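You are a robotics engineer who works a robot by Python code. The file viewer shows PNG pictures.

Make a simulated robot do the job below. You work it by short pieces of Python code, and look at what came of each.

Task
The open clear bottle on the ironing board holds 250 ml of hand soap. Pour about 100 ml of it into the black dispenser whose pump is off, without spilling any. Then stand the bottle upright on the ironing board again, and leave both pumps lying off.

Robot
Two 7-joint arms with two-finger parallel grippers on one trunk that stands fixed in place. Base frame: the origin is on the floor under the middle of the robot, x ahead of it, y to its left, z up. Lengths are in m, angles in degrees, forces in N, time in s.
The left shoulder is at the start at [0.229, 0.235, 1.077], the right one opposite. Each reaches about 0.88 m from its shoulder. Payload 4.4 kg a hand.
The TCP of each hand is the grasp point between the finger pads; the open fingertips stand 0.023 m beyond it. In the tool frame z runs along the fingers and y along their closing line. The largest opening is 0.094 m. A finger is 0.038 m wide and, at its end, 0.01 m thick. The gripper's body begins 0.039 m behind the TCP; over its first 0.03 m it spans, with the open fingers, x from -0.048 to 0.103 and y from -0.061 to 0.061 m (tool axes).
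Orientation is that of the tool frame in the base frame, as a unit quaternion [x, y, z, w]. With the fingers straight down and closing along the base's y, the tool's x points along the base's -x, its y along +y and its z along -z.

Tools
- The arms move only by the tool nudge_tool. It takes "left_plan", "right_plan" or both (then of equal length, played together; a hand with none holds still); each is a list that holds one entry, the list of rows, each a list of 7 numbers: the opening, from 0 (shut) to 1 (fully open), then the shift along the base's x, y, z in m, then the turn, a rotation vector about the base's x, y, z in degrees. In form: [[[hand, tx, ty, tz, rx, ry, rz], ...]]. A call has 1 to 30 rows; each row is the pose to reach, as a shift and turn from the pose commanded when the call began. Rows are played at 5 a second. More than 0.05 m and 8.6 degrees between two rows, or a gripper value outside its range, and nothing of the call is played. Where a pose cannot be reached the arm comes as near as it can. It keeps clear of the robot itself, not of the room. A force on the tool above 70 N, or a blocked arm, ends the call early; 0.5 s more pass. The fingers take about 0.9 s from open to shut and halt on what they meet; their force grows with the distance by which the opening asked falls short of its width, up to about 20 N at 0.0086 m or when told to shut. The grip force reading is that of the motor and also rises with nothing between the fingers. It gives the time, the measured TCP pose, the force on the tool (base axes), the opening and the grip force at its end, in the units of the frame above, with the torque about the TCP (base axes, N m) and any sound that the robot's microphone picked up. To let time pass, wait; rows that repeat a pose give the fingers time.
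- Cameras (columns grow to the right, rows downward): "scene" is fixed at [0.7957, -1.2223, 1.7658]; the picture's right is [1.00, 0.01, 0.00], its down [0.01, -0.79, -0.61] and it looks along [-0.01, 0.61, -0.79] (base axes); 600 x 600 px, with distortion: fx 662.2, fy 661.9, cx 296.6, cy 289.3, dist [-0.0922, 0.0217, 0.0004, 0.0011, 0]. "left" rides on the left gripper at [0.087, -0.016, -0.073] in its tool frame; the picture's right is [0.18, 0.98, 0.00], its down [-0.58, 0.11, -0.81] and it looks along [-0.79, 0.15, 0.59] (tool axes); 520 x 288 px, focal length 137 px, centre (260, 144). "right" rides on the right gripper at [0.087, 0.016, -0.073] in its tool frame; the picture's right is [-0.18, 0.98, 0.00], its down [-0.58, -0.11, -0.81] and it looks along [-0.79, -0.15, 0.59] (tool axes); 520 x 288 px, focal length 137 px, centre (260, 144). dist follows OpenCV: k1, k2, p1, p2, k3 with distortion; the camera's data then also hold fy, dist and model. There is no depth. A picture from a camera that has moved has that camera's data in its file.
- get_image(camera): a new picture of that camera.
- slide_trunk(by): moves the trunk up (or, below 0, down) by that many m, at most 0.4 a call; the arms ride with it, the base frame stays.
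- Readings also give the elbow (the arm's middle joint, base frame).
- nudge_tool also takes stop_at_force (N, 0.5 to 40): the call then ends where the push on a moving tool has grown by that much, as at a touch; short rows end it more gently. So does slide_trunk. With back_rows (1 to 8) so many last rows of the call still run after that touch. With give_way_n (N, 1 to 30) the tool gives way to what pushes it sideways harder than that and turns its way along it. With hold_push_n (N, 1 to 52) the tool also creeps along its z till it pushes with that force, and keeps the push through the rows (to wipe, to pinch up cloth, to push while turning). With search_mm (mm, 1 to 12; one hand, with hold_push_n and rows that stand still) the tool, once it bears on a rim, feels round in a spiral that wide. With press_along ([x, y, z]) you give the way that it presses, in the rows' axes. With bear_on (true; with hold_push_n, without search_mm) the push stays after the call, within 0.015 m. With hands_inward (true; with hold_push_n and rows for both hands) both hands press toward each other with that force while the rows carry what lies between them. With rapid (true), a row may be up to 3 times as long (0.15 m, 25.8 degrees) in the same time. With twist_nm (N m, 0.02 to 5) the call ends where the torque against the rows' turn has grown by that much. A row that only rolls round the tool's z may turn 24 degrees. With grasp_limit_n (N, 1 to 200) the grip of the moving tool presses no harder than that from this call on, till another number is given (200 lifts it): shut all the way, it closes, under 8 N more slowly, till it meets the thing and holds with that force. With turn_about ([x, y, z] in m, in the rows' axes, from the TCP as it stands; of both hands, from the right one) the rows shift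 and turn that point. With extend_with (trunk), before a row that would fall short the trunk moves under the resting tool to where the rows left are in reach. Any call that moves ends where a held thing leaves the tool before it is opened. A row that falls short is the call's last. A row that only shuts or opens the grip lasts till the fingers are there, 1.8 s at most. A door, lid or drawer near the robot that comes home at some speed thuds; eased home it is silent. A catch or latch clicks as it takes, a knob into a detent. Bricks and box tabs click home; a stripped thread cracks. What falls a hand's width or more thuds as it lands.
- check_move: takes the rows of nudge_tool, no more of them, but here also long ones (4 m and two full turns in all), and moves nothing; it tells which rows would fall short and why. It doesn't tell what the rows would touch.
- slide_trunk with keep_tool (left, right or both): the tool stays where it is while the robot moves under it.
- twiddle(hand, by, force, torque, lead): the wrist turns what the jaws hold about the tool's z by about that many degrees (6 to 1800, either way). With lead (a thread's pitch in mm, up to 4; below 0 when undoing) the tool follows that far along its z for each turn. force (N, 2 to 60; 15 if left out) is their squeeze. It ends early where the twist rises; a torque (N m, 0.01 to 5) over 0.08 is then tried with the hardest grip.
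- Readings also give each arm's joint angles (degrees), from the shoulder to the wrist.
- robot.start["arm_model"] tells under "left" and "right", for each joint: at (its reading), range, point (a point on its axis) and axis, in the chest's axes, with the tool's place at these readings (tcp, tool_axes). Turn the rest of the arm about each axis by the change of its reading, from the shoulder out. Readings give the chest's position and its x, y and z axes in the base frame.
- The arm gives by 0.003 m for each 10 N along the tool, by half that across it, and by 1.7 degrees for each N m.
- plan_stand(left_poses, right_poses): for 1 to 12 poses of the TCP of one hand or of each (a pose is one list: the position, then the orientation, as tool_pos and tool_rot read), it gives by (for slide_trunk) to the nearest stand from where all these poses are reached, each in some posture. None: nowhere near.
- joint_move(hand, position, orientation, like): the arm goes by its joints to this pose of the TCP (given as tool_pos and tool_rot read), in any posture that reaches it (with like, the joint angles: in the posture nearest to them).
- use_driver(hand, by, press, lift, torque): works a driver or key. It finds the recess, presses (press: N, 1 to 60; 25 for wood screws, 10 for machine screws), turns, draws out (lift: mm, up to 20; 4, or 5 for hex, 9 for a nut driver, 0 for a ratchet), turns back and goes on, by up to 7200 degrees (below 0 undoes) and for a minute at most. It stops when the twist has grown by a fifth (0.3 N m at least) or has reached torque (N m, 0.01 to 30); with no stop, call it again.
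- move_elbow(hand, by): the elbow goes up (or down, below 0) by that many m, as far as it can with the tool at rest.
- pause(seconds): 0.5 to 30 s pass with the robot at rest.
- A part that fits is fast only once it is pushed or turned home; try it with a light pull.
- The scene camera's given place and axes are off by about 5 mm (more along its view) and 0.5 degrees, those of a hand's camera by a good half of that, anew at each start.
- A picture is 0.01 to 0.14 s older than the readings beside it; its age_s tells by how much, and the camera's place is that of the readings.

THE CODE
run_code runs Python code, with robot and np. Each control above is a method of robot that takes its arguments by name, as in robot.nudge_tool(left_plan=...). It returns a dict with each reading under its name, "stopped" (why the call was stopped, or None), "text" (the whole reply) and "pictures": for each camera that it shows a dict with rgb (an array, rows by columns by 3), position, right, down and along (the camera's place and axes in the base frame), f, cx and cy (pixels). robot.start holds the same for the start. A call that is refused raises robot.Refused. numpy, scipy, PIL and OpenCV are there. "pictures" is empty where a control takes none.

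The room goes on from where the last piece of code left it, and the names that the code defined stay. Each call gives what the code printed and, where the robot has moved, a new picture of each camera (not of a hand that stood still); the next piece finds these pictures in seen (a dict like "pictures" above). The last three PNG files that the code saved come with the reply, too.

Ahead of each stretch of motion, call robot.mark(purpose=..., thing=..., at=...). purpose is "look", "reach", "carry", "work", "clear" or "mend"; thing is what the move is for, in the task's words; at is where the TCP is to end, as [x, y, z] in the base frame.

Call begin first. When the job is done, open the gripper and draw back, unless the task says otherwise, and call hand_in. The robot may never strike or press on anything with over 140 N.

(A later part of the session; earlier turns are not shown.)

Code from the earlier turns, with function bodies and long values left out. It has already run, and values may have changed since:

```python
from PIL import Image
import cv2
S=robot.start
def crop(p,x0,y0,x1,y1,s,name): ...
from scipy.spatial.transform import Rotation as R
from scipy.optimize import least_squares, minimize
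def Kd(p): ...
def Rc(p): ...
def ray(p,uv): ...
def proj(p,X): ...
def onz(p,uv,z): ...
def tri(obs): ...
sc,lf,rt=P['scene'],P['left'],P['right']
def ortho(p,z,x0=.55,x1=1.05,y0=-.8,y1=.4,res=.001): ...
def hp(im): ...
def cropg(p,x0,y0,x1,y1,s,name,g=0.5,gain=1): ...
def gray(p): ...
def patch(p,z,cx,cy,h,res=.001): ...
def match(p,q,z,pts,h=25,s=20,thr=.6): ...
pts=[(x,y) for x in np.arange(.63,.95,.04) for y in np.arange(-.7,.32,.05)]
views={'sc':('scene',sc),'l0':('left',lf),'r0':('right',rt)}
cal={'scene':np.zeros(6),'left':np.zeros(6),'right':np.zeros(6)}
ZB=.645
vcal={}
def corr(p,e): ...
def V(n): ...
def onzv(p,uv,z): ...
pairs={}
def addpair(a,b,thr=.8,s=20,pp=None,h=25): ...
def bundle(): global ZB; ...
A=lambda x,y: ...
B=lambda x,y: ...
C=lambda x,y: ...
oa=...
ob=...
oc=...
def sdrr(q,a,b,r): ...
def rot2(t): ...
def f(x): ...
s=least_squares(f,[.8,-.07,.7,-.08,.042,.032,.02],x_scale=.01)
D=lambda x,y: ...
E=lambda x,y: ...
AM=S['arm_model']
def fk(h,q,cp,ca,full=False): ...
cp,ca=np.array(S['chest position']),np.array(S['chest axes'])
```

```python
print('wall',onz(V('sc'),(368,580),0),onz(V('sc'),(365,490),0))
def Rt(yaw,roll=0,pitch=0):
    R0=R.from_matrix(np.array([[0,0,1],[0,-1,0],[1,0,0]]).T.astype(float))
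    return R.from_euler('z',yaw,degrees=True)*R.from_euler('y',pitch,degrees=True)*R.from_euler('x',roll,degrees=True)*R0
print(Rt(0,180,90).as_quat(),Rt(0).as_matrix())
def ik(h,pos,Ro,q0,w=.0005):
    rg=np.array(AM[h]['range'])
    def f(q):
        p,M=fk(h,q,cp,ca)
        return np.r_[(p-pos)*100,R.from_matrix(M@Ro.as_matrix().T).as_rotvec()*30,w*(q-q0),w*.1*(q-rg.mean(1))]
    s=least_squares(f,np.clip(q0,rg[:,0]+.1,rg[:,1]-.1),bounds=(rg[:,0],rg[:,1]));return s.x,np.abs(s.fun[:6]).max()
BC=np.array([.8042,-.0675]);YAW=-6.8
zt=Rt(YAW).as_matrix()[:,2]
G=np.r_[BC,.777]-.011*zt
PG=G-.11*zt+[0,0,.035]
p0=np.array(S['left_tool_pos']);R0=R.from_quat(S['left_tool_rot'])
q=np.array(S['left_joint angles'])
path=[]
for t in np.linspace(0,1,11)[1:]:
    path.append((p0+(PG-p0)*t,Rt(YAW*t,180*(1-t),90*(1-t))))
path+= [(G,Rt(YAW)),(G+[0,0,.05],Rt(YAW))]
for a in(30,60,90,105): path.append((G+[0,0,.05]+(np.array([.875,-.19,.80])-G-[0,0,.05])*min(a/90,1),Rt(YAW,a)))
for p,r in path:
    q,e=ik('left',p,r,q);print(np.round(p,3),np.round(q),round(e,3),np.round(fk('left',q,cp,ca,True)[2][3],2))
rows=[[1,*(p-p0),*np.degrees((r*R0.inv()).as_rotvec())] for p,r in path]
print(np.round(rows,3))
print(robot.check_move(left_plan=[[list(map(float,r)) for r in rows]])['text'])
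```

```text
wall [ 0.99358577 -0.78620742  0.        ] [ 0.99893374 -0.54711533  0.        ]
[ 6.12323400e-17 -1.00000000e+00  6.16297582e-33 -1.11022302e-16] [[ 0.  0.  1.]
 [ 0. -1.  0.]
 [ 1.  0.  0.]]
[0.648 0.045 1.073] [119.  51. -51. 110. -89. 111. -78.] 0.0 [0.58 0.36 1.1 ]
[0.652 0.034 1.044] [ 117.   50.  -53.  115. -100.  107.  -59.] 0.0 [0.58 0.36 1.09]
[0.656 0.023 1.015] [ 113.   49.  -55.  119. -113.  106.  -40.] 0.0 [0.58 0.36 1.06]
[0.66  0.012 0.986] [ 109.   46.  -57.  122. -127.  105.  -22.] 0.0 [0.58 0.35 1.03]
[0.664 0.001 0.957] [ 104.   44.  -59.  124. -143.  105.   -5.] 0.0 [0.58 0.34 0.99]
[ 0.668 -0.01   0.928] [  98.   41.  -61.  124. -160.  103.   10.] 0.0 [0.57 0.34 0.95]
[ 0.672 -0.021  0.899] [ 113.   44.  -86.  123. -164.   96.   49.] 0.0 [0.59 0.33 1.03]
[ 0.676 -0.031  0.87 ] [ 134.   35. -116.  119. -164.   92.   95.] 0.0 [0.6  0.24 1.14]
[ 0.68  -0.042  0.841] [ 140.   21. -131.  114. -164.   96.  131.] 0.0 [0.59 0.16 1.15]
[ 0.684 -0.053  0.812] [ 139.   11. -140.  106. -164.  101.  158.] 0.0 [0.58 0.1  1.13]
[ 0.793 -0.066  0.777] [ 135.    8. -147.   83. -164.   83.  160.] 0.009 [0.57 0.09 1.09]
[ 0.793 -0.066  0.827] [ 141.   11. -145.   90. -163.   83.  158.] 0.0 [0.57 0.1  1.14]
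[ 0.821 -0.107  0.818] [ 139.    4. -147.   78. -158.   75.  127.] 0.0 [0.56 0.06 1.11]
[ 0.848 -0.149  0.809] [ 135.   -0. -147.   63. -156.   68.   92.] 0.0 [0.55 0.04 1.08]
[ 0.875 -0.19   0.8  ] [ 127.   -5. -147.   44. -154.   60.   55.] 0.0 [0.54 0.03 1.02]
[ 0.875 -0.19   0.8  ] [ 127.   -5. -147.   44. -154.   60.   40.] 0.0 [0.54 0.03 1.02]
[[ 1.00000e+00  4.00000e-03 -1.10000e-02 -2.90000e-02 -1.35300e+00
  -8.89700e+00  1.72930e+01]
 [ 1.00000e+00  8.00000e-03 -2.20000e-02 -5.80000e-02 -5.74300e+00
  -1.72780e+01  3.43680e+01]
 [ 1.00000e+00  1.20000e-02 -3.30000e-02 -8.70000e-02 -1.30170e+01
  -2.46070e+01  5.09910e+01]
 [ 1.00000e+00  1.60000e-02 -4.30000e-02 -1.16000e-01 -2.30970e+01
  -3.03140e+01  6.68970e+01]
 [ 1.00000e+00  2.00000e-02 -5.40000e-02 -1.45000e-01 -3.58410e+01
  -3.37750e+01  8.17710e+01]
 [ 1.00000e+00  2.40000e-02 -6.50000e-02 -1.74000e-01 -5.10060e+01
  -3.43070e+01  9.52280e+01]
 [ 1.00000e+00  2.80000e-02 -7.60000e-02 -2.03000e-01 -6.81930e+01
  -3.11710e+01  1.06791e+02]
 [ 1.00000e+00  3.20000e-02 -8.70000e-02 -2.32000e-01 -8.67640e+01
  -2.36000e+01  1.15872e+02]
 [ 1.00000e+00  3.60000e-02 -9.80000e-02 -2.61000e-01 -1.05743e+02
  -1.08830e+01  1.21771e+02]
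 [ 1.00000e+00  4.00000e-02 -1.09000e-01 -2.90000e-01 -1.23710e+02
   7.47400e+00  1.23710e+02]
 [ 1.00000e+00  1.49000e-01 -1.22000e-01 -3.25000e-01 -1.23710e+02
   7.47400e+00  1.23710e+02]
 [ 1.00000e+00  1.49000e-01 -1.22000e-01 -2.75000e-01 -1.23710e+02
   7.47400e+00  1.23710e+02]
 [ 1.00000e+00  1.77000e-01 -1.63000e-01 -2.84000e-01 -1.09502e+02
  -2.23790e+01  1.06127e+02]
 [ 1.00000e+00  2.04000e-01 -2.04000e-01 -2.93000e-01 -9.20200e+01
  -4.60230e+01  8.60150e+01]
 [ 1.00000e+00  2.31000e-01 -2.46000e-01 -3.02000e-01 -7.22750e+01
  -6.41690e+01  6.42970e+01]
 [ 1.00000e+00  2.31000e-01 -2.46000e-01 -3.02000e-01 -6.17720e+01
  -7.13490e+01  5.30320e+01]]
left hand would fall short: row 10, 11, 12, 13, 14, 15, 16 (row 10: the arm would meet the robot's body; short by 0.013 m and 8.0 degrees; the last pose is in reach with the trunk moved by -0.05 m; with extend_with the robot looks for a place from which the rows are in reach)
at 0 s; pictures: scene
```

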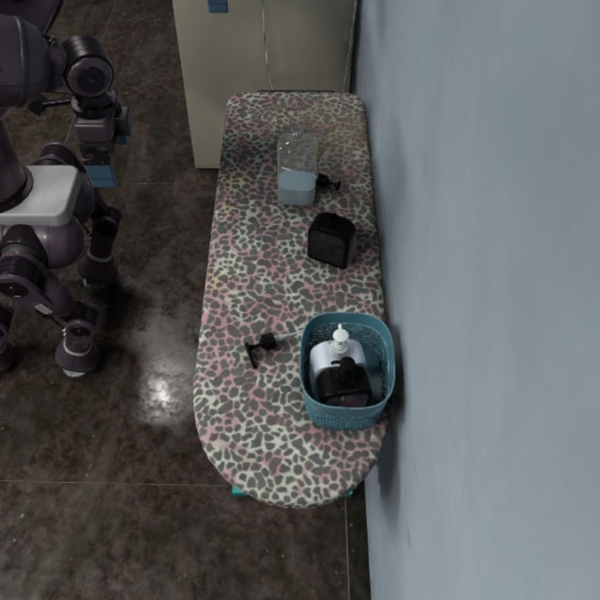

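```python
rng=np.random.default_rng(0)
PP=np.array([.875,-.19,.80])
def ikc(h,pos,Ro,q0):
    rg=np.array(AM[h]['range']);m=rg.mean(1);hw=(rg[:,1]-rg[:,0])/2
    def f(q):
        p,M=fk(h,q,cp,ca)
        return np.r_[(p-pos)*300,R.from_matrix(M@Ro.as_matrix().T).as_rotvec()*100,.5*((q-m)/hw)**2]
    s=least_squares(f,np.clip(q0,rg[:,0]+.1,rg[:,1]-.1),bounds=(rg[:,0],rg[:,1]),max_nfev=150);return s.x,np.abs(s.fun[:6]).max()
for h in('left','right'):
    rg=np.array(AM[h]['range']);sol=[]
    for i in range(10):
        q,e=ikc(h,PG,Rt(YAW),rng.uniform(rg[:,0],rg[:,1]))
        if e<.05 and all(np.abs(q-s).max()>20 for s in sol): sol.append(q)
    for q in sol:
        print(h,'PG',np.round(q),np.round(fk(h,q,cp,ca,True)[2][3],2))
        for p,r in path[10:]:
            q,e=ik(h,p,r,q);print('    ',np.round(q),round(e,3),np.round(fk(h,q,cp,ca,True)[2][3],2))
```

```text
left PG [ 53.  11. -40. 106. 124.  55.  62.] [0.34 0.24 0.71]
     [ 64.   9. -35.  84. 122.  46.  74.] 0.0 [0.41 0.22 0.74]
     [ 66.  10. -34.  90. 130.  49.  66.] 0.0 [0.42 0.22 0.75]
     [ 74.   9. -41.  78. 129.  52.  46.] 0.0 [0.46 0.19 0.78]
     [ 83.   7. -47.  64. 129.  53.  27.] 0.0 [0.49 0.16 0.82]
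     [ 93.   0. -52.  44. 128.  50.   9.] 0.0 [0.51 0.1  0.86]
     [ 93.   1. -54.  44. 129.  51.  -6.] 0.0 [0.51 0.1  0.87]
left PG [  63.   22.  -53.  107.  -50.  -69. -106.] [0.42 0.29 0.75]
     [ 72.  19. -50.  84. -50. -57. -95.] 0.0 [0.46 0.26 0.78]
     [  74.   20.  -48.   90.  -44.  -60. -102.] 0.0 [0.48 0.26 0.79]
     [  83.   18.  -57.   78.  -42.  -62. -123.] 0.0 [0.51 0.23 0.82]
     [  92.   13.  -64.   64.  -39.  -61. -144.] 0.0 [0.53 0.18 0.86]
     [ 100.    4.  -71.   44.  -37.  -57. -164.] 0.0 [0.53 0.11 0.9 ]
     [ 105.    6.  -85.   44.  -25.  -60. -172.] 0.0 [0.55 0.11 0.92]
right PG [ 134.   24. -138.  114. -164.  111.  157.] [ 0.6  -0.18  1.12]
     [ 133.   21. -146.   94. -164.   92.  160.] 0.0 [ 0.6  -0.17  1.1 ]
     [ 138.   24. -145.   99. -163.   92.  158.] 0.0 [ 0.6  -0.18  1.14]
     [ 134.   33. -135.   95. -164.   88.  172.] 3.175 [ 0.6  -0.24  1.13]
     [ 123.   48. -110.   92. -164.   76.  172.] 10.182 [ 0.59 -0.34  1.09]
     [  98.   60.  -71.   90. -164.   55.  172.] 14.533 [ 0.53 -0.44  1.  ]
     [  68.  -18.   40.   88. -164.   15.   57.] 0.0 [ 0.38 -0.08  0.76]
right PG [ 45.  13. -31. 113. 120.  58.  60.] [ 0.3  -0.27  0.7 ]
     [ 55.  14. -25.  93. 121.  49.  70.] 0.0 [ 0.37 -0.26  0.72]
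     [ 57.  14. -24.  99. 128.  53.  62.] 0.0 [ 0.38 -0.26  0.72]
     [ 55.  10. -13.  96. 129.  41.  85.] 0.0 [ 0.37 -0.24  0.72]
     [ 56.   4.  -0.  92. 133.  30. 104.] 0.0 [ 0.36 -0.22  0.72]
     [ 59.   1.  12.  87. 144.  21. 119.] 0.0 [ 0.38 -0.19  0.72]
     [ 59.  -2.  16.  87. 149.  18. 125.] 0.0 [ 0.37 -0.18  0.73]
right PG [  52.   23.  -41.  114.  -56.  -70. -111.] [ 0.35 -0.32  0.72]
     [  61.   24.  -37.   94.  -53.  -60. -101.] 0.0 [ 0.41 -0.31  0.75]
     [  63.   25.  -36.   99.  -47.  -63. -108.] 0.0 [ 0.42 -0.31  0.76]
     [ 59.  22. -25.  96. -48. -52. -82.] 0.0 [ 0.4  -0.31  0.74]
     [ 57.  18. -14.  92. -48. -40. -58.] 0.0 [ 0.39 -0.29  0.73]
     [ 58.  12.  -1.  87. -45. -28. -39.] 0.0 [ 0.39 -0.26  0.73]
     [ 58.   8.   4.  87. -43. -25. -31.] 0.0 [ 0.38 -0.23  0.72]
at 0 s; pictures: none, as the robot has not moved
```

```python
qs=np.array(S['left_joint angles'])
for nm,qq in(('A',[63,22,-53,107,130,69,74]),('B',[63,22,-53,107,-50,-69,-106])):
    print(nm)
    for t in np.linspace(0,1,11):
        p,M,J=fk('left',qs+(np.array(qq)-qs)*t,cp,ca,True);print('  ',np.round(p,2),np.round(M[:,2],2),np.round(J[3],2))
rv=(Rt(YAW)*R0.inv()).as_rotvec()
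for rv_ in (rv,rv-2*np.pi*rv/np.linalg.norm(rv)):
    pa=[(p0+(PG-p0)*t,R.from_rotvec(rv_*t)*R0) for t in np.linspace(0,1,23)[1:]]+path[10:]
    print('mid z',pa[10][1].as_matrix()[:,2])
    q=qs
    for i,(p,r) in enumerate(pa):
        q,e=ik('left',p,r,q)
        if i%2: print('   ',np.round(q),round(e,2))
    rows=[[1,*(p-p0),*np.degrees((r*R0.inv()).as_rotvec())] for p,r in pa]
    print(robot.check_move(left_plan=[[list(map(float,r)) for r in rows]])['text'])
print(robot.plan_stand(left_poses=[[*map(float,p),*map(float,r.as_quat())] for p,r in path[9:]])['text'])
```

```text
A
   [0.64 0.06 1.1 ] [-0.  0. -1.] [0.58 0.36 1.11]
   [0.59 0.03 1.07] [-0.43 -0.06 -0.9 ] [0.59 0.35 1.07]
   [0.53 0.02 1.06] [-0.79 -0.06 -0.61] [0.59 0.35 1.03]
   [0.5  0.02 1.08] [-0.98 -0.01 -0.18] [0.58 0.34 0.99]
   [0.5  0.02 1.1 ] [-0.95  0.06  0.29] [0.57 0.33 0.95]
   [0.53 0.03 1.12] [-0.7   0.14  0.7 ] [0.56 0.33 0.91]
   [0.58 0.03 1.11] [-0.29  0.19  0.94] [0.54 0.32 0.87]
   [0.64 0.02 1.07] [0.19 0.19 0.96] [0.51 0.31 0.84]
   [0.68 0.01 1.  ] [0.63 0.15 0.77] [0.48 0.31 0.8 ]
   [ 0.7  -0.02  0.91] [0.91 0.04 0.41] [0.45 0.3  0.77]
   [ 0.68 -0.05  0.81] [ 0.99 -0.12 -0.01] [0.42 0.29 0.75]
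B
   [0.64 0.06 1.1 ] [-0.  0. -1.] [0.58 0.36 1.11]
   [ 0.64 -0.01  1.06] [-0.13 -0.3  -0.95] [0.59 0.35 1.07]
   [ 0.62 -0.06  1.03] [-0.25 -0.57 -0.78] [0.59 0.35 1.03]
   [ 0.61 -0.11  1.02] [-0.3  -0.79 -0.54] [0.58 0.34 0.99]
   [ 0.61 -0.14  1.01] [-0.26 -0.93 -0.25] [0.57 0.33 0.95]
   [ 0.63 -0.16  1.01] [-0.11 -0.99  0.03] [0.56 0.33 0.91]
   [ 0.65 -0.16  1.  ] [ 0.12 -0.96  0.25] [0.54 0.32 0.87]
   [ 0.67 -0.15  0.97] [ 0.4  -0.84  0.36] [0.51 0.31 0.84]
   [ 0.69 -0.12  0.93] [ 0.68 -0.65  0.34] [0.48 0.31 0.8 ]
   [ 0.7  -0.09  0.87] [ 0.89 -0.4   0.21] [0.45 0.3  0.77]
   [ 0.68 -0.05  0.81] [ 0.99 -0.12 -0.01] [0.42 0.29 0.75]
mid z [ 0.43663385 -0.73477366 -0.51909397]
    [114.  53. -45. 108. -82. 104. -86.] 0.0
    [108.  54. -42. 112. -86.  93. -76.] 0.0
    [100.  55. -40. 117. -93.  81. -65.] 0.0
    [  93.   54.  -39.  121. -103.   71.  -52.] 0.0
    [  85.   52.  -37.  124. -118.   63.  -39.] 0.0
    [  75.   46.  -34.  126. -136.   59.  -26.] 0.0
    [  66.   36.  -32.  126. -155.   56.  -15.] 0.0
    [  45.  -23.    0.  123. -164.   64.  -69.] 0.02
    [  39.  -23.   -4.  118. -164.   44.  -61.] 0.99
    [  35.  -23.   -6.  112. -164.   25.  -52.] 2.26
    [  33.  -23.   -7.  104. -164.    8.  -43.] 3.88
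    [  56.  -23.    9.   86. -164.    7.  -43.] 3.56
    [  72.  -12.  -13.   63.  -76.  -32. -169.] 0.0
    [ 105.    6.  -85.   44.  -25.  -60. -172.] 0.0
left hand would fall short: row 16, 17, 18, 19, 20, 21, 22, 23, 24, 25, 26, 27, 28 (row 16: joint 5 at its end (1 is at the shoulder); short by 0.003 m and 2.0 degrees; the last pose is in reach with the trunk moved by -0.05 m; with extend_with the robot looks for a place from which the rows are in reach)
mid z [ 0.56166313  0.67446201 -0.47920301]
    [ 128.   50.  -62.  104.  -81.  115. -108.] 0.0
    [ 134.   47.  -75.  104.  -84.  115. -119.] 0.0
    [ 138.   43.  -86.  104.  -89.  115. -130.] 0.0
    [ 141.   38.  -95.  104.  -95.  115. -140.] 0.0
    [ 143.   33. -102.  105. -103.  115. -149.] 0.0
    [ 144.   27. -109.  106. -111.  114. -158.] 0.0
    [ 145.   22. -117.  106. -119.  112. -165.] 0.0
    [ 146.   16. -126.  107. -126.  108. -172.] 0.0
    [ 152.    5. -140.  107. -128.   98. -172.] 0.0
    [ 153.   -2. -147.  109. -135.   95. -172.] 1.66
    [ 155.   -6. -147.  113. -141.   96. -172.] 5.65
    [ 148.    6. -147.  100. -157.   87. -172.] 12.31
    [ 170.  -23. -147.  119. -132.   85. -172.] 29.02
    [ 170.  -23. -147.  130. -133.   91. -172.] 48.12
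left hand would fall short: row 18, 19, 20, 21, 22, 23, 24, 25, 26, 27, 28 (row 18: the arm would meet the robot's body; short by 0.006 m and 4.0 degrees; the last pose is in reach with the trunk moved by -0.05 m; with extend_with the robot looks for a place from which the rows are in reach)
by: None
at 0 s; pictures: scene
```

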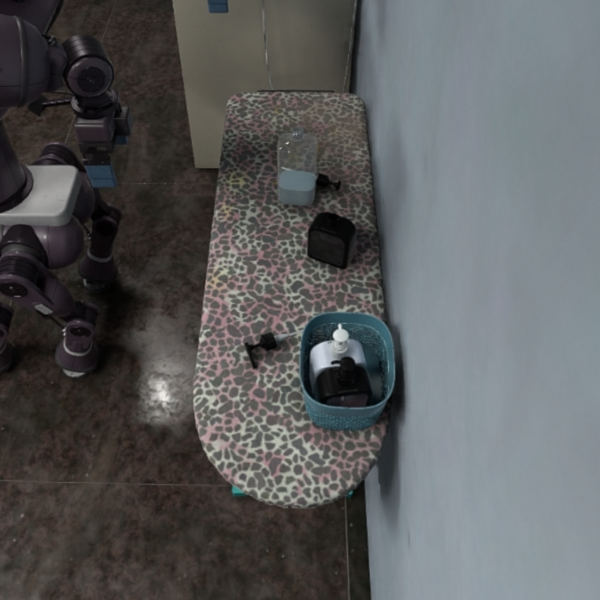

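```python
ps=lambda L:[[*map(float,p),*map(float,r.as_quat())] for p,r in L]
for p,r in path[9:]:
    print(np.round(p,3),robot.plan_stand(left_poses=ps([(p,r)]))['text'],'|',robot.plan_stand(right_poses=ps([(p,r)]))['text'])
print(robot.plan_stand(right_poses=ps(path[9:]))['text'])
```

```text
[ 0.684 -0.053  0.812] by: 0.0 | by: 0.0
[ 0.793 -0.066  0.777] by: 0.0 | by: 0.0
[ 0.793 -0.066  0.827] by: 0.0 | by: 0.0
[ 0.821 -0.107  0.818] by: 0.0 | by: 0.0
[ 0.848 -0.149  0.809] by: 0.0 | by: 0.0
[ 0.875 -0.19   0.8  ] by: None | by: 0.0
[ 0.875 -0.19   0.8  ] by: None | by: 0.0
by: 0.0
at 0 s; pictures: scene
```

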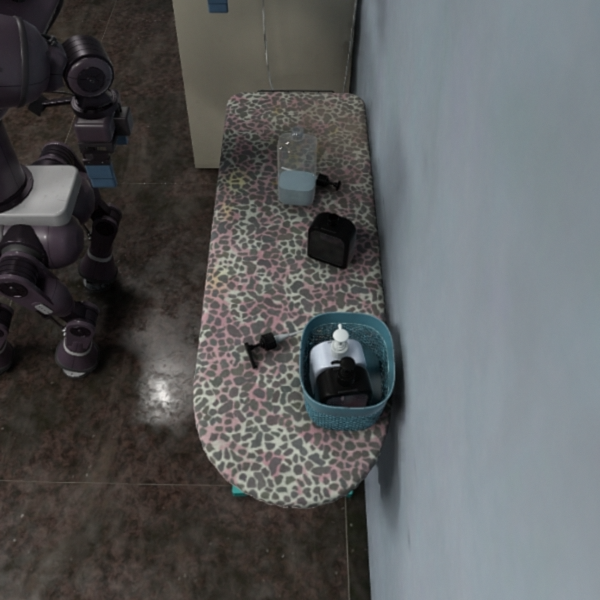

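```python
qs=np.array(S['right_joint angles']);p0=np.array(S['right_tool_pos']);R0=R.from_quat(S['right_tool_rot'])
G=np.r_[BC,.782]-.011*zt
PG=G-.105*zt+[0,0,.025]
for q0 in([52,23,-41,114,-56,-70,-111],[55,40,-50,114,-56,-75,-111]):
    qq,e=ik('right',PG,Rt(YAW),np.array(q0,float));print(np.round(qq),e)
    for t in np.linspace(0,1,11):
        p,M,J=fk('right',qs+(qq-qs)*t,cp,ca,True);d=(PG-p0)/np.linalg.norm(PG-p0)
        print('  ',np.round(p,3),np.round(M[:,2],2),np.round(J[3],2),round(np.linalg.norm(np.cross(p-p0,d)),3))
cropg(sc,55,80,145,200,8,'a.png',.7,2)
```

```text
[  52.   23.  -41.  112.  -56.  -70. -110.] 3.526391109676119e-07
   [ 0.496 -0.398  1.057] [-0. -0. -1.] [ 0.18 -0.52  1.32] 0.001
   [ 0.55  -0.358  1.016] [ 0.14  0.27 -0.95] [ 0.23 -0.55  1.27] 0.028
   [ 0.597 -0.312  0.985] [ 0.26  0.52 -0.82] [ 0.28 -0.58  1.21] 0.047
   [ 0.636 -0.266  0.963] [ 0.36  0.71 -0.61] [ 0.32 -0.59  1.14] 0.061
   [ 0.668 -0.225  0.947] [ 0.47  0.81 -0.36] [ 0.35 -0.59  1.07] 0.073
   [ 0.693 -0.189  0.932] [ 0.58  0.8  -0.12] [ 0.37 -0.58  1.  ] 0.083
   [ 0.712 -0.16   0.915] [0.7  0.71 0.08] [ 0.39 -0.55  0.93] 0.087
   [ 0.723 -0.135  0.894] [0.82 0.53 0.21] [ 0.39 -0.51  0.86] 0.083
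   [ 0.724 -0.112  0.868] [0.92 0.32 0.23] [ 0.39 -0.45  0.8 ] 0.068
   [ 0.713 -0.085  0.837] [0.98 0.09 0.16] [ 0.38 -0.39  0.76] 0.04
   [ 0.689 -0.054  0.807] [ 0.99 -0.12 -0.  ] [ 0.36 -0.32  0.72] 0.0
[  58.   29.  -48.  113.  -52.  -77. -105.] 3.5466157330410475e-06
   [ 0.496 -0.398  1.057] [-0. -0. -1.] [ 0.18 -0.52  1.32] 0.001
   [ 0.551 -0.36   1.018] [ 0.15  0.27 -0.95] [ 0.23 -0.55  1.27] 0.029
   [ 0.598 -0.317  0.989] [ 0.28  0.51 -0.81] [ 0.27 -0.58  1.22] 0.051
   [ 0.639 -0.274  0.969] [ 0.4   0.69 -0.6 ] [ 0.31 -0.59  1.15] 0.068
   [ 0.673 -0.234  0.952] [ 0.51  0.78 -0.36] [ 0.34 -0.59  1.09] 0.083
   [ 0.701 -0.201  0.937] [ 0.62  0.77 -0.12] [ 0.37 -0.58  1.02] 0.093
   [ 0.72  -0.172  0.919] [0.74 0.67 0.07] [ 0.39 -0.55  0.95] 0.097
   [ 0.73  -0.146  0.895] [0.85 0.5  0.18] [ 0.4  -0.52  0.89] 0.092
   [ 0.73  -0.119  0.867] [0.93 0.29 0.21] [ 0.41 -0.47  0.83] 0.074
   [ 0.716 -0.089  0.837] [0.99 0.08 0.14] [ 0.4  -0.41  0.78] 0.044
   [ 0.689 -0.054  0.807] [ 0.99 -0.12  0.  ] [ 0.39 -0.35  0.75] 0.0
at 0 s; pictures: a.png
```

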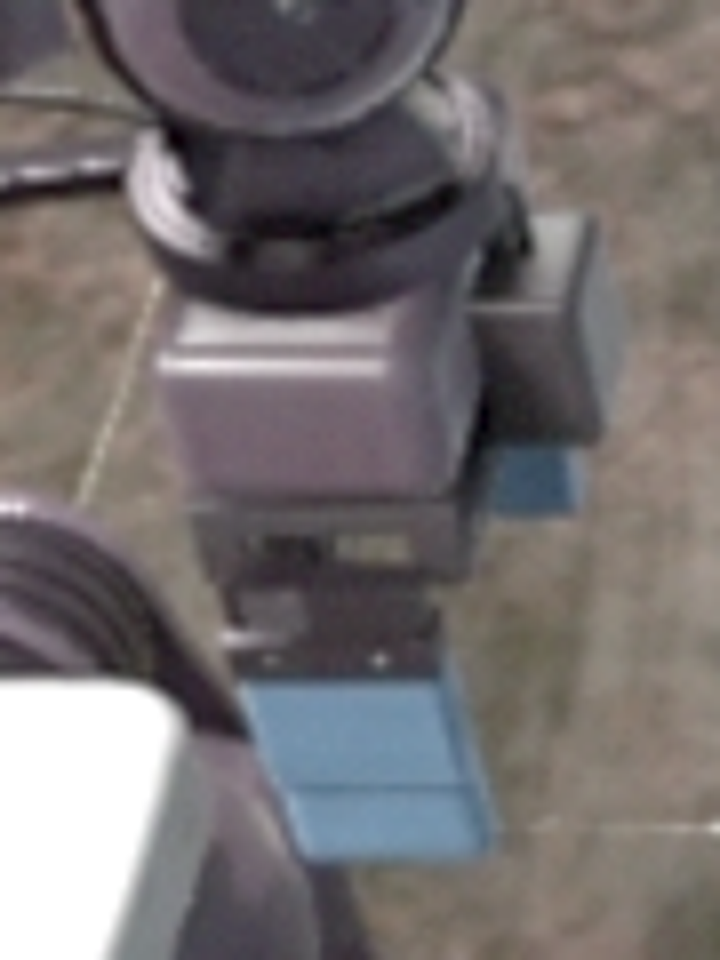

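```python
PG=G-.125*zt+[0,0,.025]
qq,e=ik('right',PG,Rt(YAW),np.array([52,25,-43,114,-55,-72,-109.]));print(qq,e)
robot.mark(purpose='reach',thing='open clear bottle',at=[float(v) for v in G])
r=robot.joint_move(hand='right',position=[float(v) for v in PG],orientation=[float(v) for v in Rt(YAW).as_quat()],like=[float(v) for v in qq])
print(r['text']);last=r
```

```text
[  51.73233012   24.72106732  -43.68643461  114.96929759  -56.35905778
  -72.93080313 -109.56808463] 1.4506483458909258e-06
t: 6.0
left_tool_pos: [0.644, 0.0555, 1.1019]
left_tool_rot: [0.0, 1.0, -0.001, 0.0]
left_wrist_force: [-0.1, 0.2, 0.3]
left_torque: [-0.01, -0.06, -0.01]
left_finger_gap: 0.0939
left_gripper_force: 0.1
left_joint angles: [120.5, 50.9, -48.1, 105.0, -79.3, 115.2, -95.8]
left_elbow: [0.5805, 0.3617, 1.1095]
right_tool_pos: [0.6688, -0.0513, 0.8061]
right_tool_rot: [0.705, -0.043, 0.707, 0.041]
right_wrist_force: [0.3, -0.3, 0.4]
right_torque: [-0.01, 0.0, -0.01]
right_finger_gap: 0.0938
right_gripper_force: 0.1
right_joint angles: [89.9, 42.9, -87.9, 116.0, -31.9, -105.6, -77.2]
right_elbow: [0.5354, -0.3659, 0.8962]
trunk travel left (down, up): [-0.083, 0.305]
chest position: [0.1795, 0.0004, 1.075]
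chest axes: [[0.8181, 0.0, -0.5751], [0.0, 1.0, 0.0], [0.5751, 0.0, 0.8181]]
at 6 s; pictures: scene, right
```

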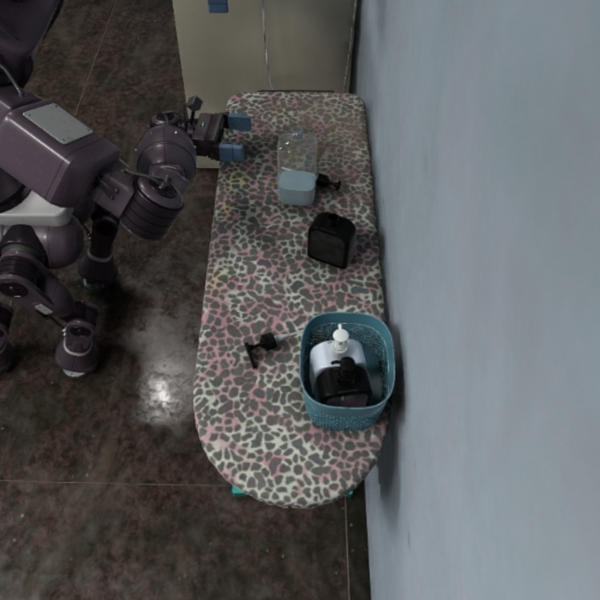

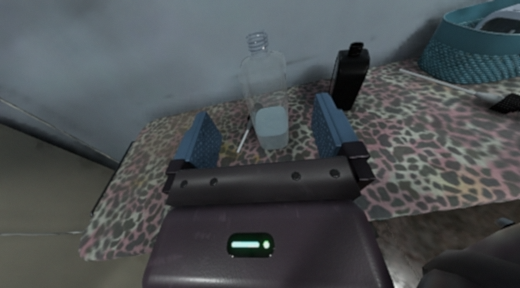

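```python
views['r1']=('right',seen['right']);sc1=seen['scene']
for it in range(2):
    print(addpair('sc','r1',s=12),addpair('l0','r1',s=12),addpair('r0','r1',s=12));bundle()
cropg(seen['right'],228,22,308,158,8,'a.png',.9,1.6)
cropg(seen['right'],322,35,382,118,13,'b.png',.6,2.2)
cropg(seen['right'],234,26,294,80,17,'c.png',1.2,1.8)
```

```text
44 39 39
sc l0 49 [0.07 0.09]
sc r0 86 [0.16 0.14]
l0 r0 51 [0.14 0.14]
sc r1 44 [0.09 0.07]
l0 r1 39 [0.07 0.08]
r0 r1 39 [0.18 0.14]
scene [0.5 3.1 6.9] [-0.01  0.64 -0.1 ] sd [2.  1.6 2.6] [0.04 0.05 0.05]
left [-0.7  0.2  1.6] [ 0.05  0.09 -0.26] sd [0.8 1.  1.9] [0.09 0.08 0.07]
right [-1.  -1.  -3.5] [-0.27 -0.19 -0.09] sd [0.5 0.5 1.9] [0.05 0.04 0.06]
ZB 0.6397923560380804 0.001562517693230661
43 40 37
sc l0 49 [0.08 0.09]
sc r0 86 [0.15 0.14]
l0 r0 51 [0.14 0.14]
sc r1 43 [0.08 0.08]
l0 r1 40 [0.08 0.08]
r0 r1 37 [0.14 0.15]
scene [0.5 3.2 7.1] [-0.01  0.64 -0.09] sd [2.  1.6 2.6] [0.04 0.05 0.05]
left [-0.7  0.3  1.6] [ 0.06  0.1  -0.26] sd [0.8 1.  1.9] [0.09 0.08 0.07]
right [-0.9 -1.  -3.5] [-0.27 -0.19 -0.09] sd [0.5 0.5 1.9] [0.05 0.04 0.06]
ZB 0.6398210374653014 0.0015626514378541724
at 6 s; pictures: a.png, b.png, c.png
```

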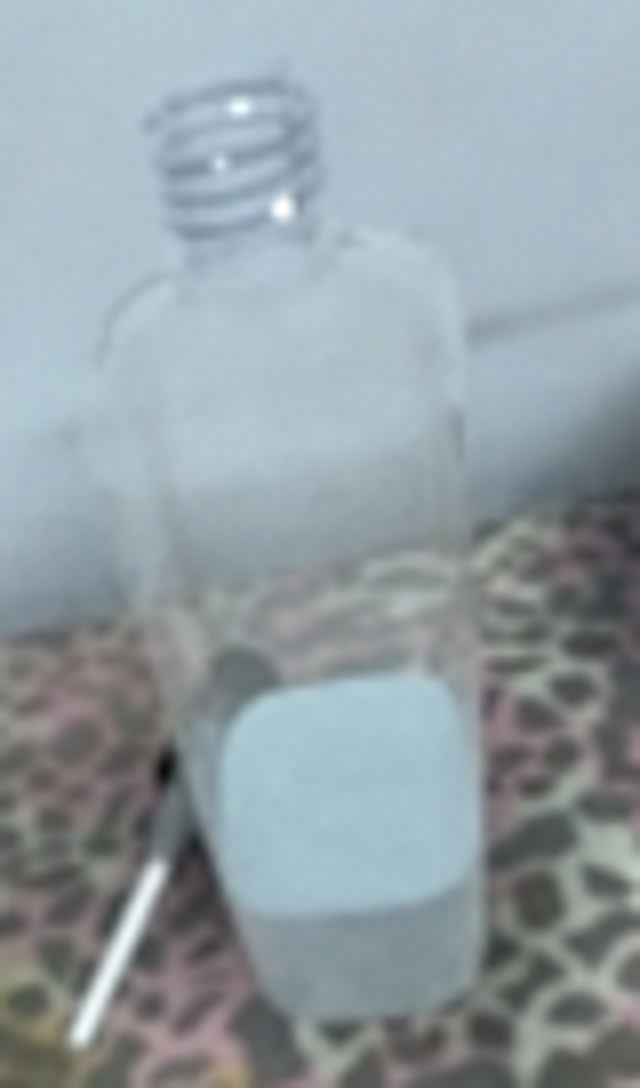

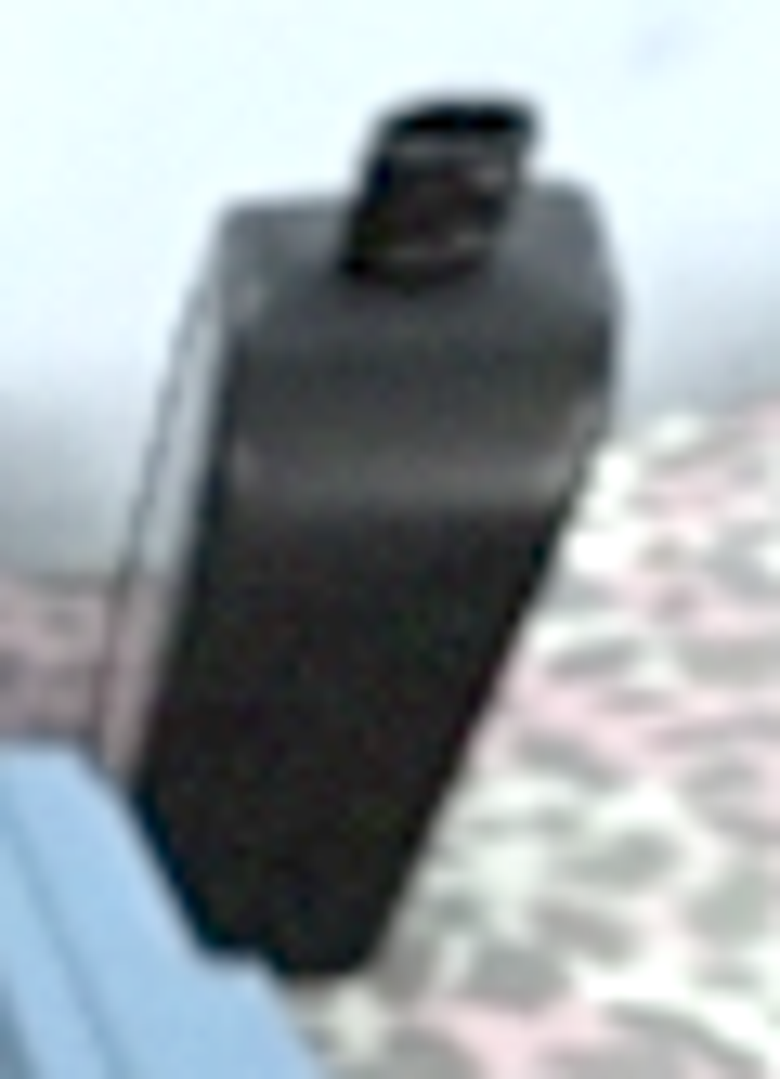

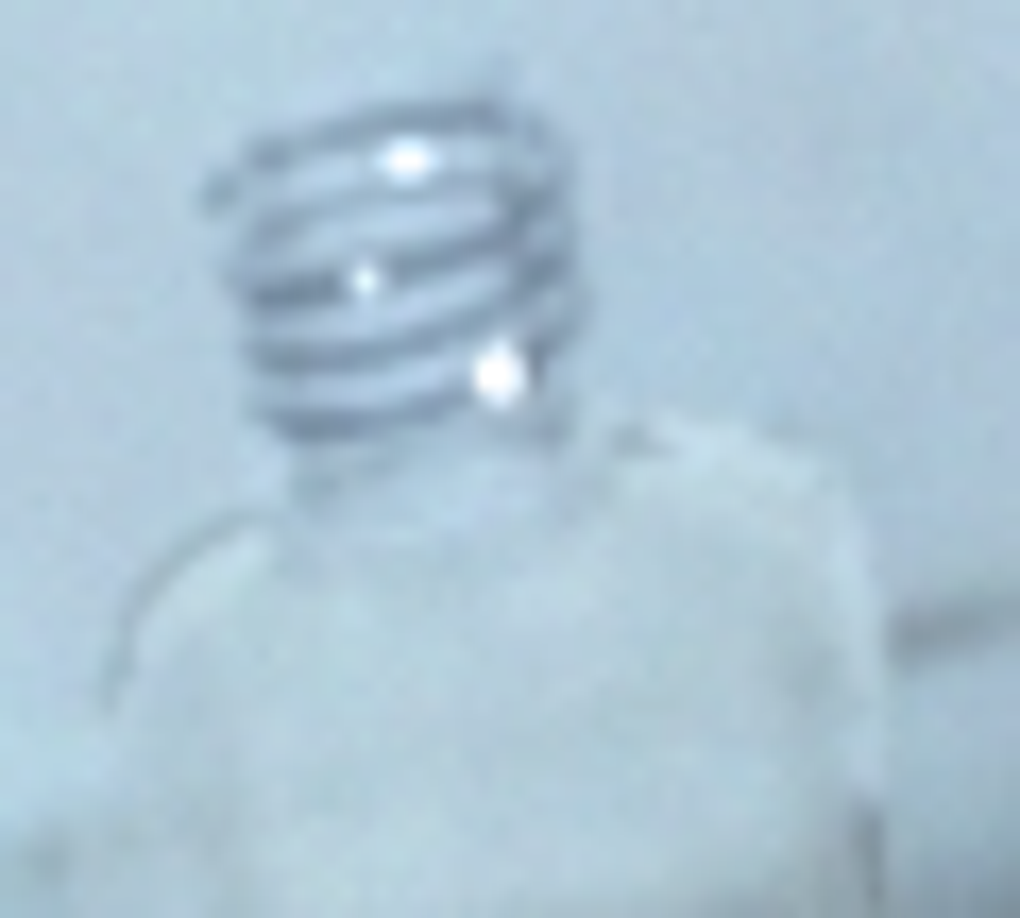

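```python
F=lambda x,y:(228+x/8,22+y/8)
od=[F(*e) for e in [(290,686),(350,678),(410,673),(450,690),(470,740),(478,800),(474,860),(450,892),(400,905),(330,912),(270,916),(238,900),(224,850),(220,790),(228,735),(252,700)]]
def f(x):
    cx,cy,z,yaw,a,b,r=x
    Q=np.vstack([onzv(V(n),o,z) for n,o in(('sc',oa),('l0',ob),('r0',oc),('r1',od),('r1',od))])[:,:2]-[cx,cy]
    return sdrr(Q@rot2(yaw),a,b,r)*1000
s=least_squares(f,[.8,-.07,.7,-.08,.042,.032,.02],x_scale=.01);print(s.x,np.degrees(s.x[3]),np.std(s.fun))
def f2(x):
    cx,cy,z,yaw,a,b,n=x
    Q=(np.vstack([onzv(V(n_),o,z) for n_,o in(('sc',oa),('l0',ob),('r0',oc),('r1',od),('r1',od))])[:,:2]-[cx,cy])@rot2(yaw)
    return (((np.abs(Q[:,0])/a)**n+(np.abs(Q[:,1])/b)**n)**(1/n)-1)*38
s2=least_squares(f2,[.8,-.07,.7,-.08,.042,.032,4],x_scale=.01);print(s2.x,np.degrees(s2.x[3]),np.std(s2.fun))
BC=s2.x[:2];
H=lambda x,y:(322+x/13,35+y/13)
DM,e=tri([(V('sc'),D(465,240)),(V('l0'),E(255,690)),(V('r1'),H(457,122)),(V('r1'),H(457,122))]);print(DM,e)
from PIL import ImageDraw
def rect(p,o,u,v,ur,vr,name=None,res=.00015,g=1,gain=1.6,grid=.01):
    us=np.arange(ur[0],ur[1],res);vs=np.arange(vr[1],vr[0],-res)
    U,W=np.meshgrid(us,vs)
    uv=proj(p,np.array(o)+U.reshape(-1,1)*np.array(u)+W.reshape(-1,1)*np.array(v))-.5
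    a=cv2.remap(np.asarray(p['rgb']).astype(np.float32),uv[:,0].reshape(U.shape).astype(np.float32),uv[:,1].reshape(U.shape).astype(np.float32),cv2.INTER_CUBIC)
    im=Image.fromarray((np.clip(a/255*gain,0,1)**g*255).astype(np.uint8));d=ImageDraw.Draw(im)
    for a_ in np.arange(np.ceil(ur[0]/grid),ur[1]/grid):
        for b_ in np.arange(np.ceil(vr[0]/grid),vr[1]/grid):
            x=(a_*grid-ur[0])/res;y=(vr[1]-b_*grid)/res
            c=(255,0,0) if a_==0 or b_==0 else (255,255,0)
            d.line([x-3,y,x+3,y],fill=c);d.line([x,y-3,x,y+3],fill=c)
            d.text((0,y),'%d'%round(b_*grid*1000),fill=(255,0,255))
        d.text((x,0),'%d'%round(a_*grid*1000),fill=(255,0,255))
    if name: im.save(name)
    return im
yt=Rt(YAW).as_matrix()[:,1]
rect(V('r1'),[*BC,0],yt,[0,0,1],(-.05,.05),(.74,.86),'a.png',res=.00012,g=1.5,gain=1.9)
rect(V('r1'),[*DM[:2],0],Rt(-33).as_matrix()[:,1],[0,0,1],(-.04,.04),(.72,.79),'b.png',res=.0001,g=.7,gain=2)
rect(V('sc'),[*DM[:2],0],[1,-.08,0],[0,0,1],(-.06,.06),(.70,.80),'c.png',res=.00015,g=.7,gain=6)
```

```text
[ 0.80409763 -0.06848082  0.69219773 -0.12036422  0.04295381  0.03319549
  0.02179885] -6.896361738976654 0.7545887915387194
[ 0.80422124 -0.06847914  0.69208506 -0.11904611  0.0429856   0.03351245
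  3.79544473] -6.820839483821453 0.6446652694300611
[ 0.87866582 -0.25757737  0.76537579] [array([-0.1,  0.1]), array([0.3, 0.2]), array([ 0.3, -0.1]), array([ 0.3, -0.1])]
at 6 s; pictures: a.png, b.png, c.png
```

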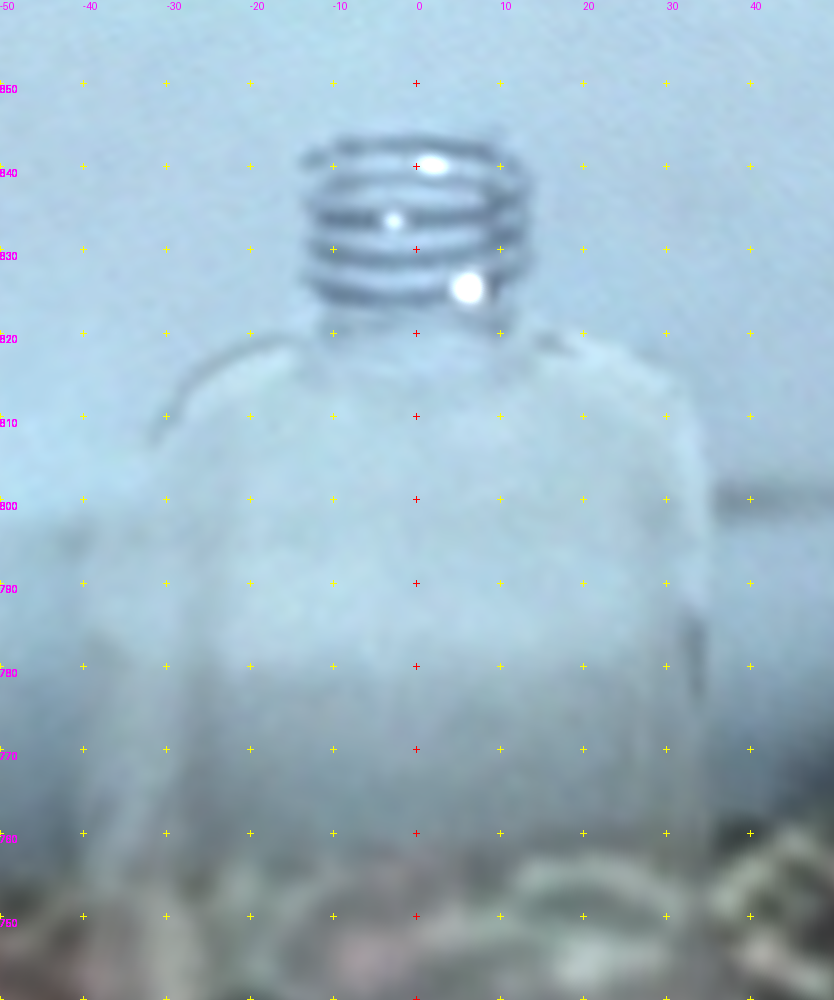

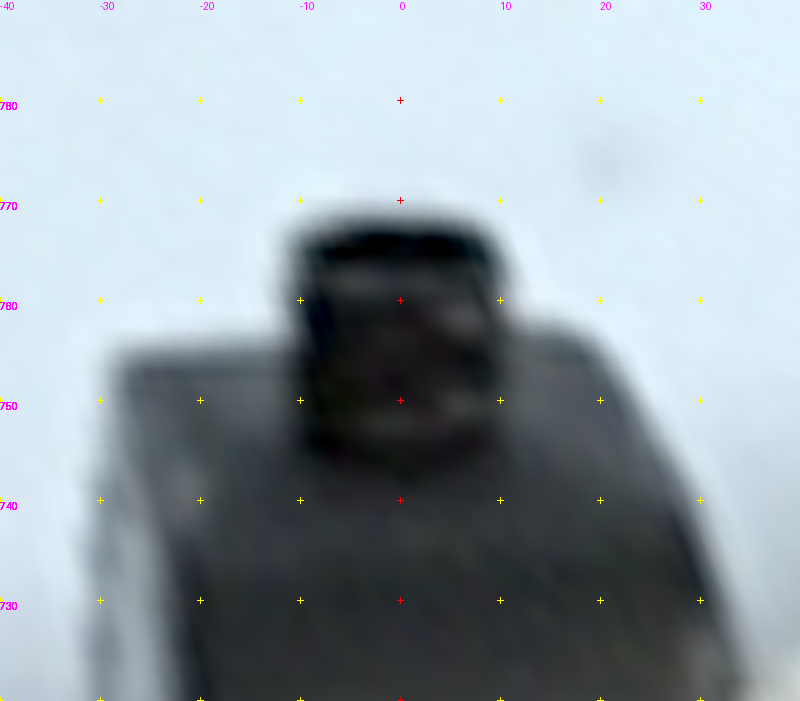

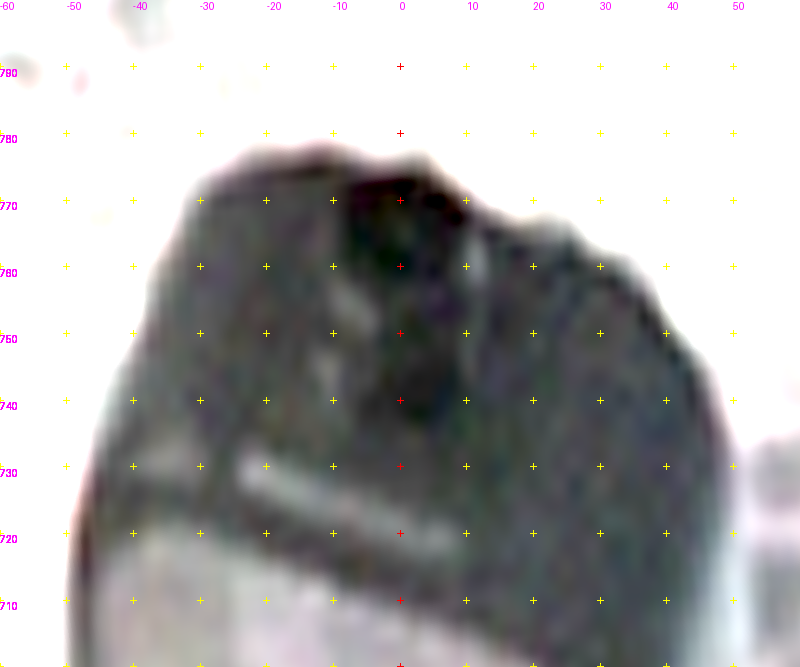

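```python
cmd=[PG.copy(),Rt(YAW)]
def mkrows(L): return [[float(g),*map(float,p-cmd[0]),*map(float,np.degrees((r*cmd[1].inv()).as_rotvec()))] for g,p,r in L]
def show(r):
    print('stopped',r['stopped'],'t',r['t'])
    print('\n'.join(l for l in r['text'].split('\n') if not l.startswith(('left_','trunk','chest axes','t:'))))
def go(L,**k):
    global last
    r=robot.nudge_tool(right_plan=[mkrows(L)],**k);last=r
    cmd[0]=L[-1][1].copy();cmd[1]=L[-1][2];show(r);return r
ss=lambda t:t*t*(3-2*t)
G=np.r_[BC,.7825]-.011*zt
chk=[(1,G,Rt(YAW)),(1,G+[0,0,.04],Rt(YAW))]+[(1,G+[0,0,.04]+(np.array([.875,-.195,.785])-G-[0,0,.04])*min(a/90,1),Rt(YAW,a)) for a in(30,60,90,110)]
c=robot.check_move(right_plan=[mkrows(chk)])['text'];print(c)
if 'short' not in c:
    L=[]
    for t in np.linspace(0,1,10)[1:]:
        p=PG+(G-PG)*ss(t);p[2]=PG[2]+(G[2]-PG[2])*ss(min(1,t*1.25));L.append((1,p,Rt(YAW)))
    L.append((0,G,Rt(YAW)))
    robot.mark(purpose='reach',thing='open clear bottle',at=[float(v) for v in G])
    go(L);print(G)
```

```text
every row is in reach
stopped None t 9.2
right_tool_pos: [0.7934, -0.0666, 0.7822]
right_tool_rot: [0.705, -0.042, 0.707, 0.043]
right_wrist_force: [0.3, 1.1, 0.2]
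right_torque: [-0.03, 0.0, 0.0]
right_finger_gap: 0.0687
right_gripper_force: 20.0
right_joint angles: [92.6, 42.5, -85.0, 95.5, -27.7, -86.7, -70.3]
right_elbow: [0.5474, -0.3569, 0.9139]
right joints allow a turn about the tool's z of: [300.0, -150.0]
chest position: [0.1794, 0.0004, 1.075]
[ 0.79329862 -0.0671767   0.7825    ]
at 9 s; pictures: scene, right
```

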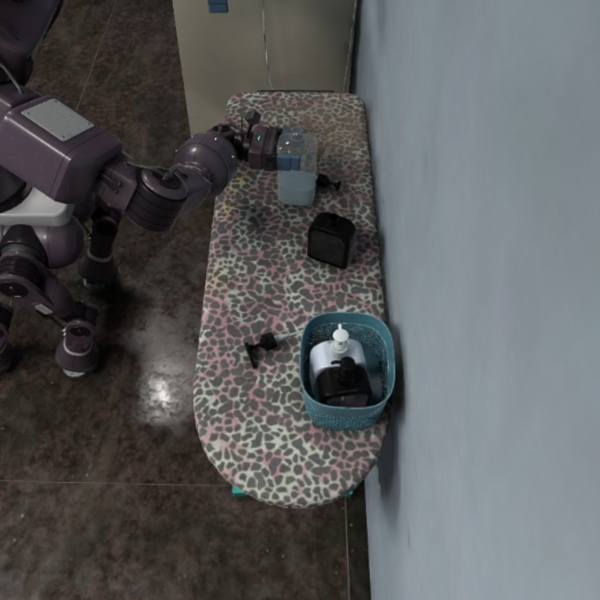

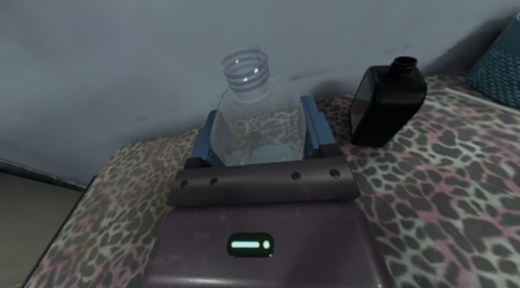

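```python
views['r2']=('right',seen['right']);sc2=seen['scene'];st2=last
pts2=[(x,y) for x in np.arange(.63,.97,.025) for y in np.arange(-.55,.3,.03)]
for it in range(2):
    print(addpair('sc','r2',s=8,pp=pts2,thr=.88),addpair('l0','r2',s=8),addpair('r1','r2',s=8,pp=pts2,thr=.88));bundle()
rect(V('r2'),[*BC,0],yt,[0,0,1],(-.04,.04),(.79,.86),'a.png',res=.00009,g=1.5,gain=1.9)
cropg(seen['right'],380,50,428,90,20,'b.png',.6,2.5)
cropg(seen['right'],214,40,282,108,14,'c.png',1.3,1.9)
```

```text
71 29 53
sc l0 49 [0.08 0.09]
sc r0 86 [0.14 0.14]
l0 r0 51 [0.13 0.14]
sc r1 43 [0.07 0.07]
l0 r1 40 [0.08 0.08]
r0 r1 37 [0.15 0.15]
sc r2 71 [0.06 0.09]
l0 r2 29 [0.11 0.1 ]
r1 r2 53 [0.07 0.07]
scene [0.5 3.2 7.1] [-0.01  0.65 -0.1 ] sd [1.8 1.3 2.1] [0.03 0.04 0.04]
left [-0.7  0.4  1.6] [ 0.06  0.11 -0.26] sd [0.8 0.9 1.9] [0.09 0.07 0.07]
right [-1.  -0.9 -3.4] [-0.27 -0.18 -0.09] sd [0.4 0.4 1.9] [0.04 0.04 0.05]
ZB 0.6398596320223756 0.0014654978087983565
71 29 54
sc l0 49 [0.08 0.08]
sc r0 86 [0.15 0.14]
l0 r0 51 [0.13 0.14]
sc r1 43 [0.07 0.08]
l0 r1 40 [0.07 0.08]
r0 r1 37 [0.15 0.16]
sc r2 71 [0.05 0.06]
l0 r2 29 [0.12 0.09]
r1 r2 54 [0.06 0.06]
scene [0.6 3.3 7.1] [-0.    0.64 -0.1 ] sd [1.8 1.3 2.1] [0.03 0.04 0.04]
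left [-0.7  0.4  1.6] [ 0.06  0.1  -0.26] sd [0.8 0.9 1.9] [0.09 0.07 0.07]
right [-1.  -0.9 -3.4] [-0.27 -0.18 -0.09] sd [0.4 0.4 1.9] [0.04 0.04 0.05]
ZB 0.6398604415912826 0.0014654104481031686
at 9 s; pictures: a.png, b.png, c.png
```

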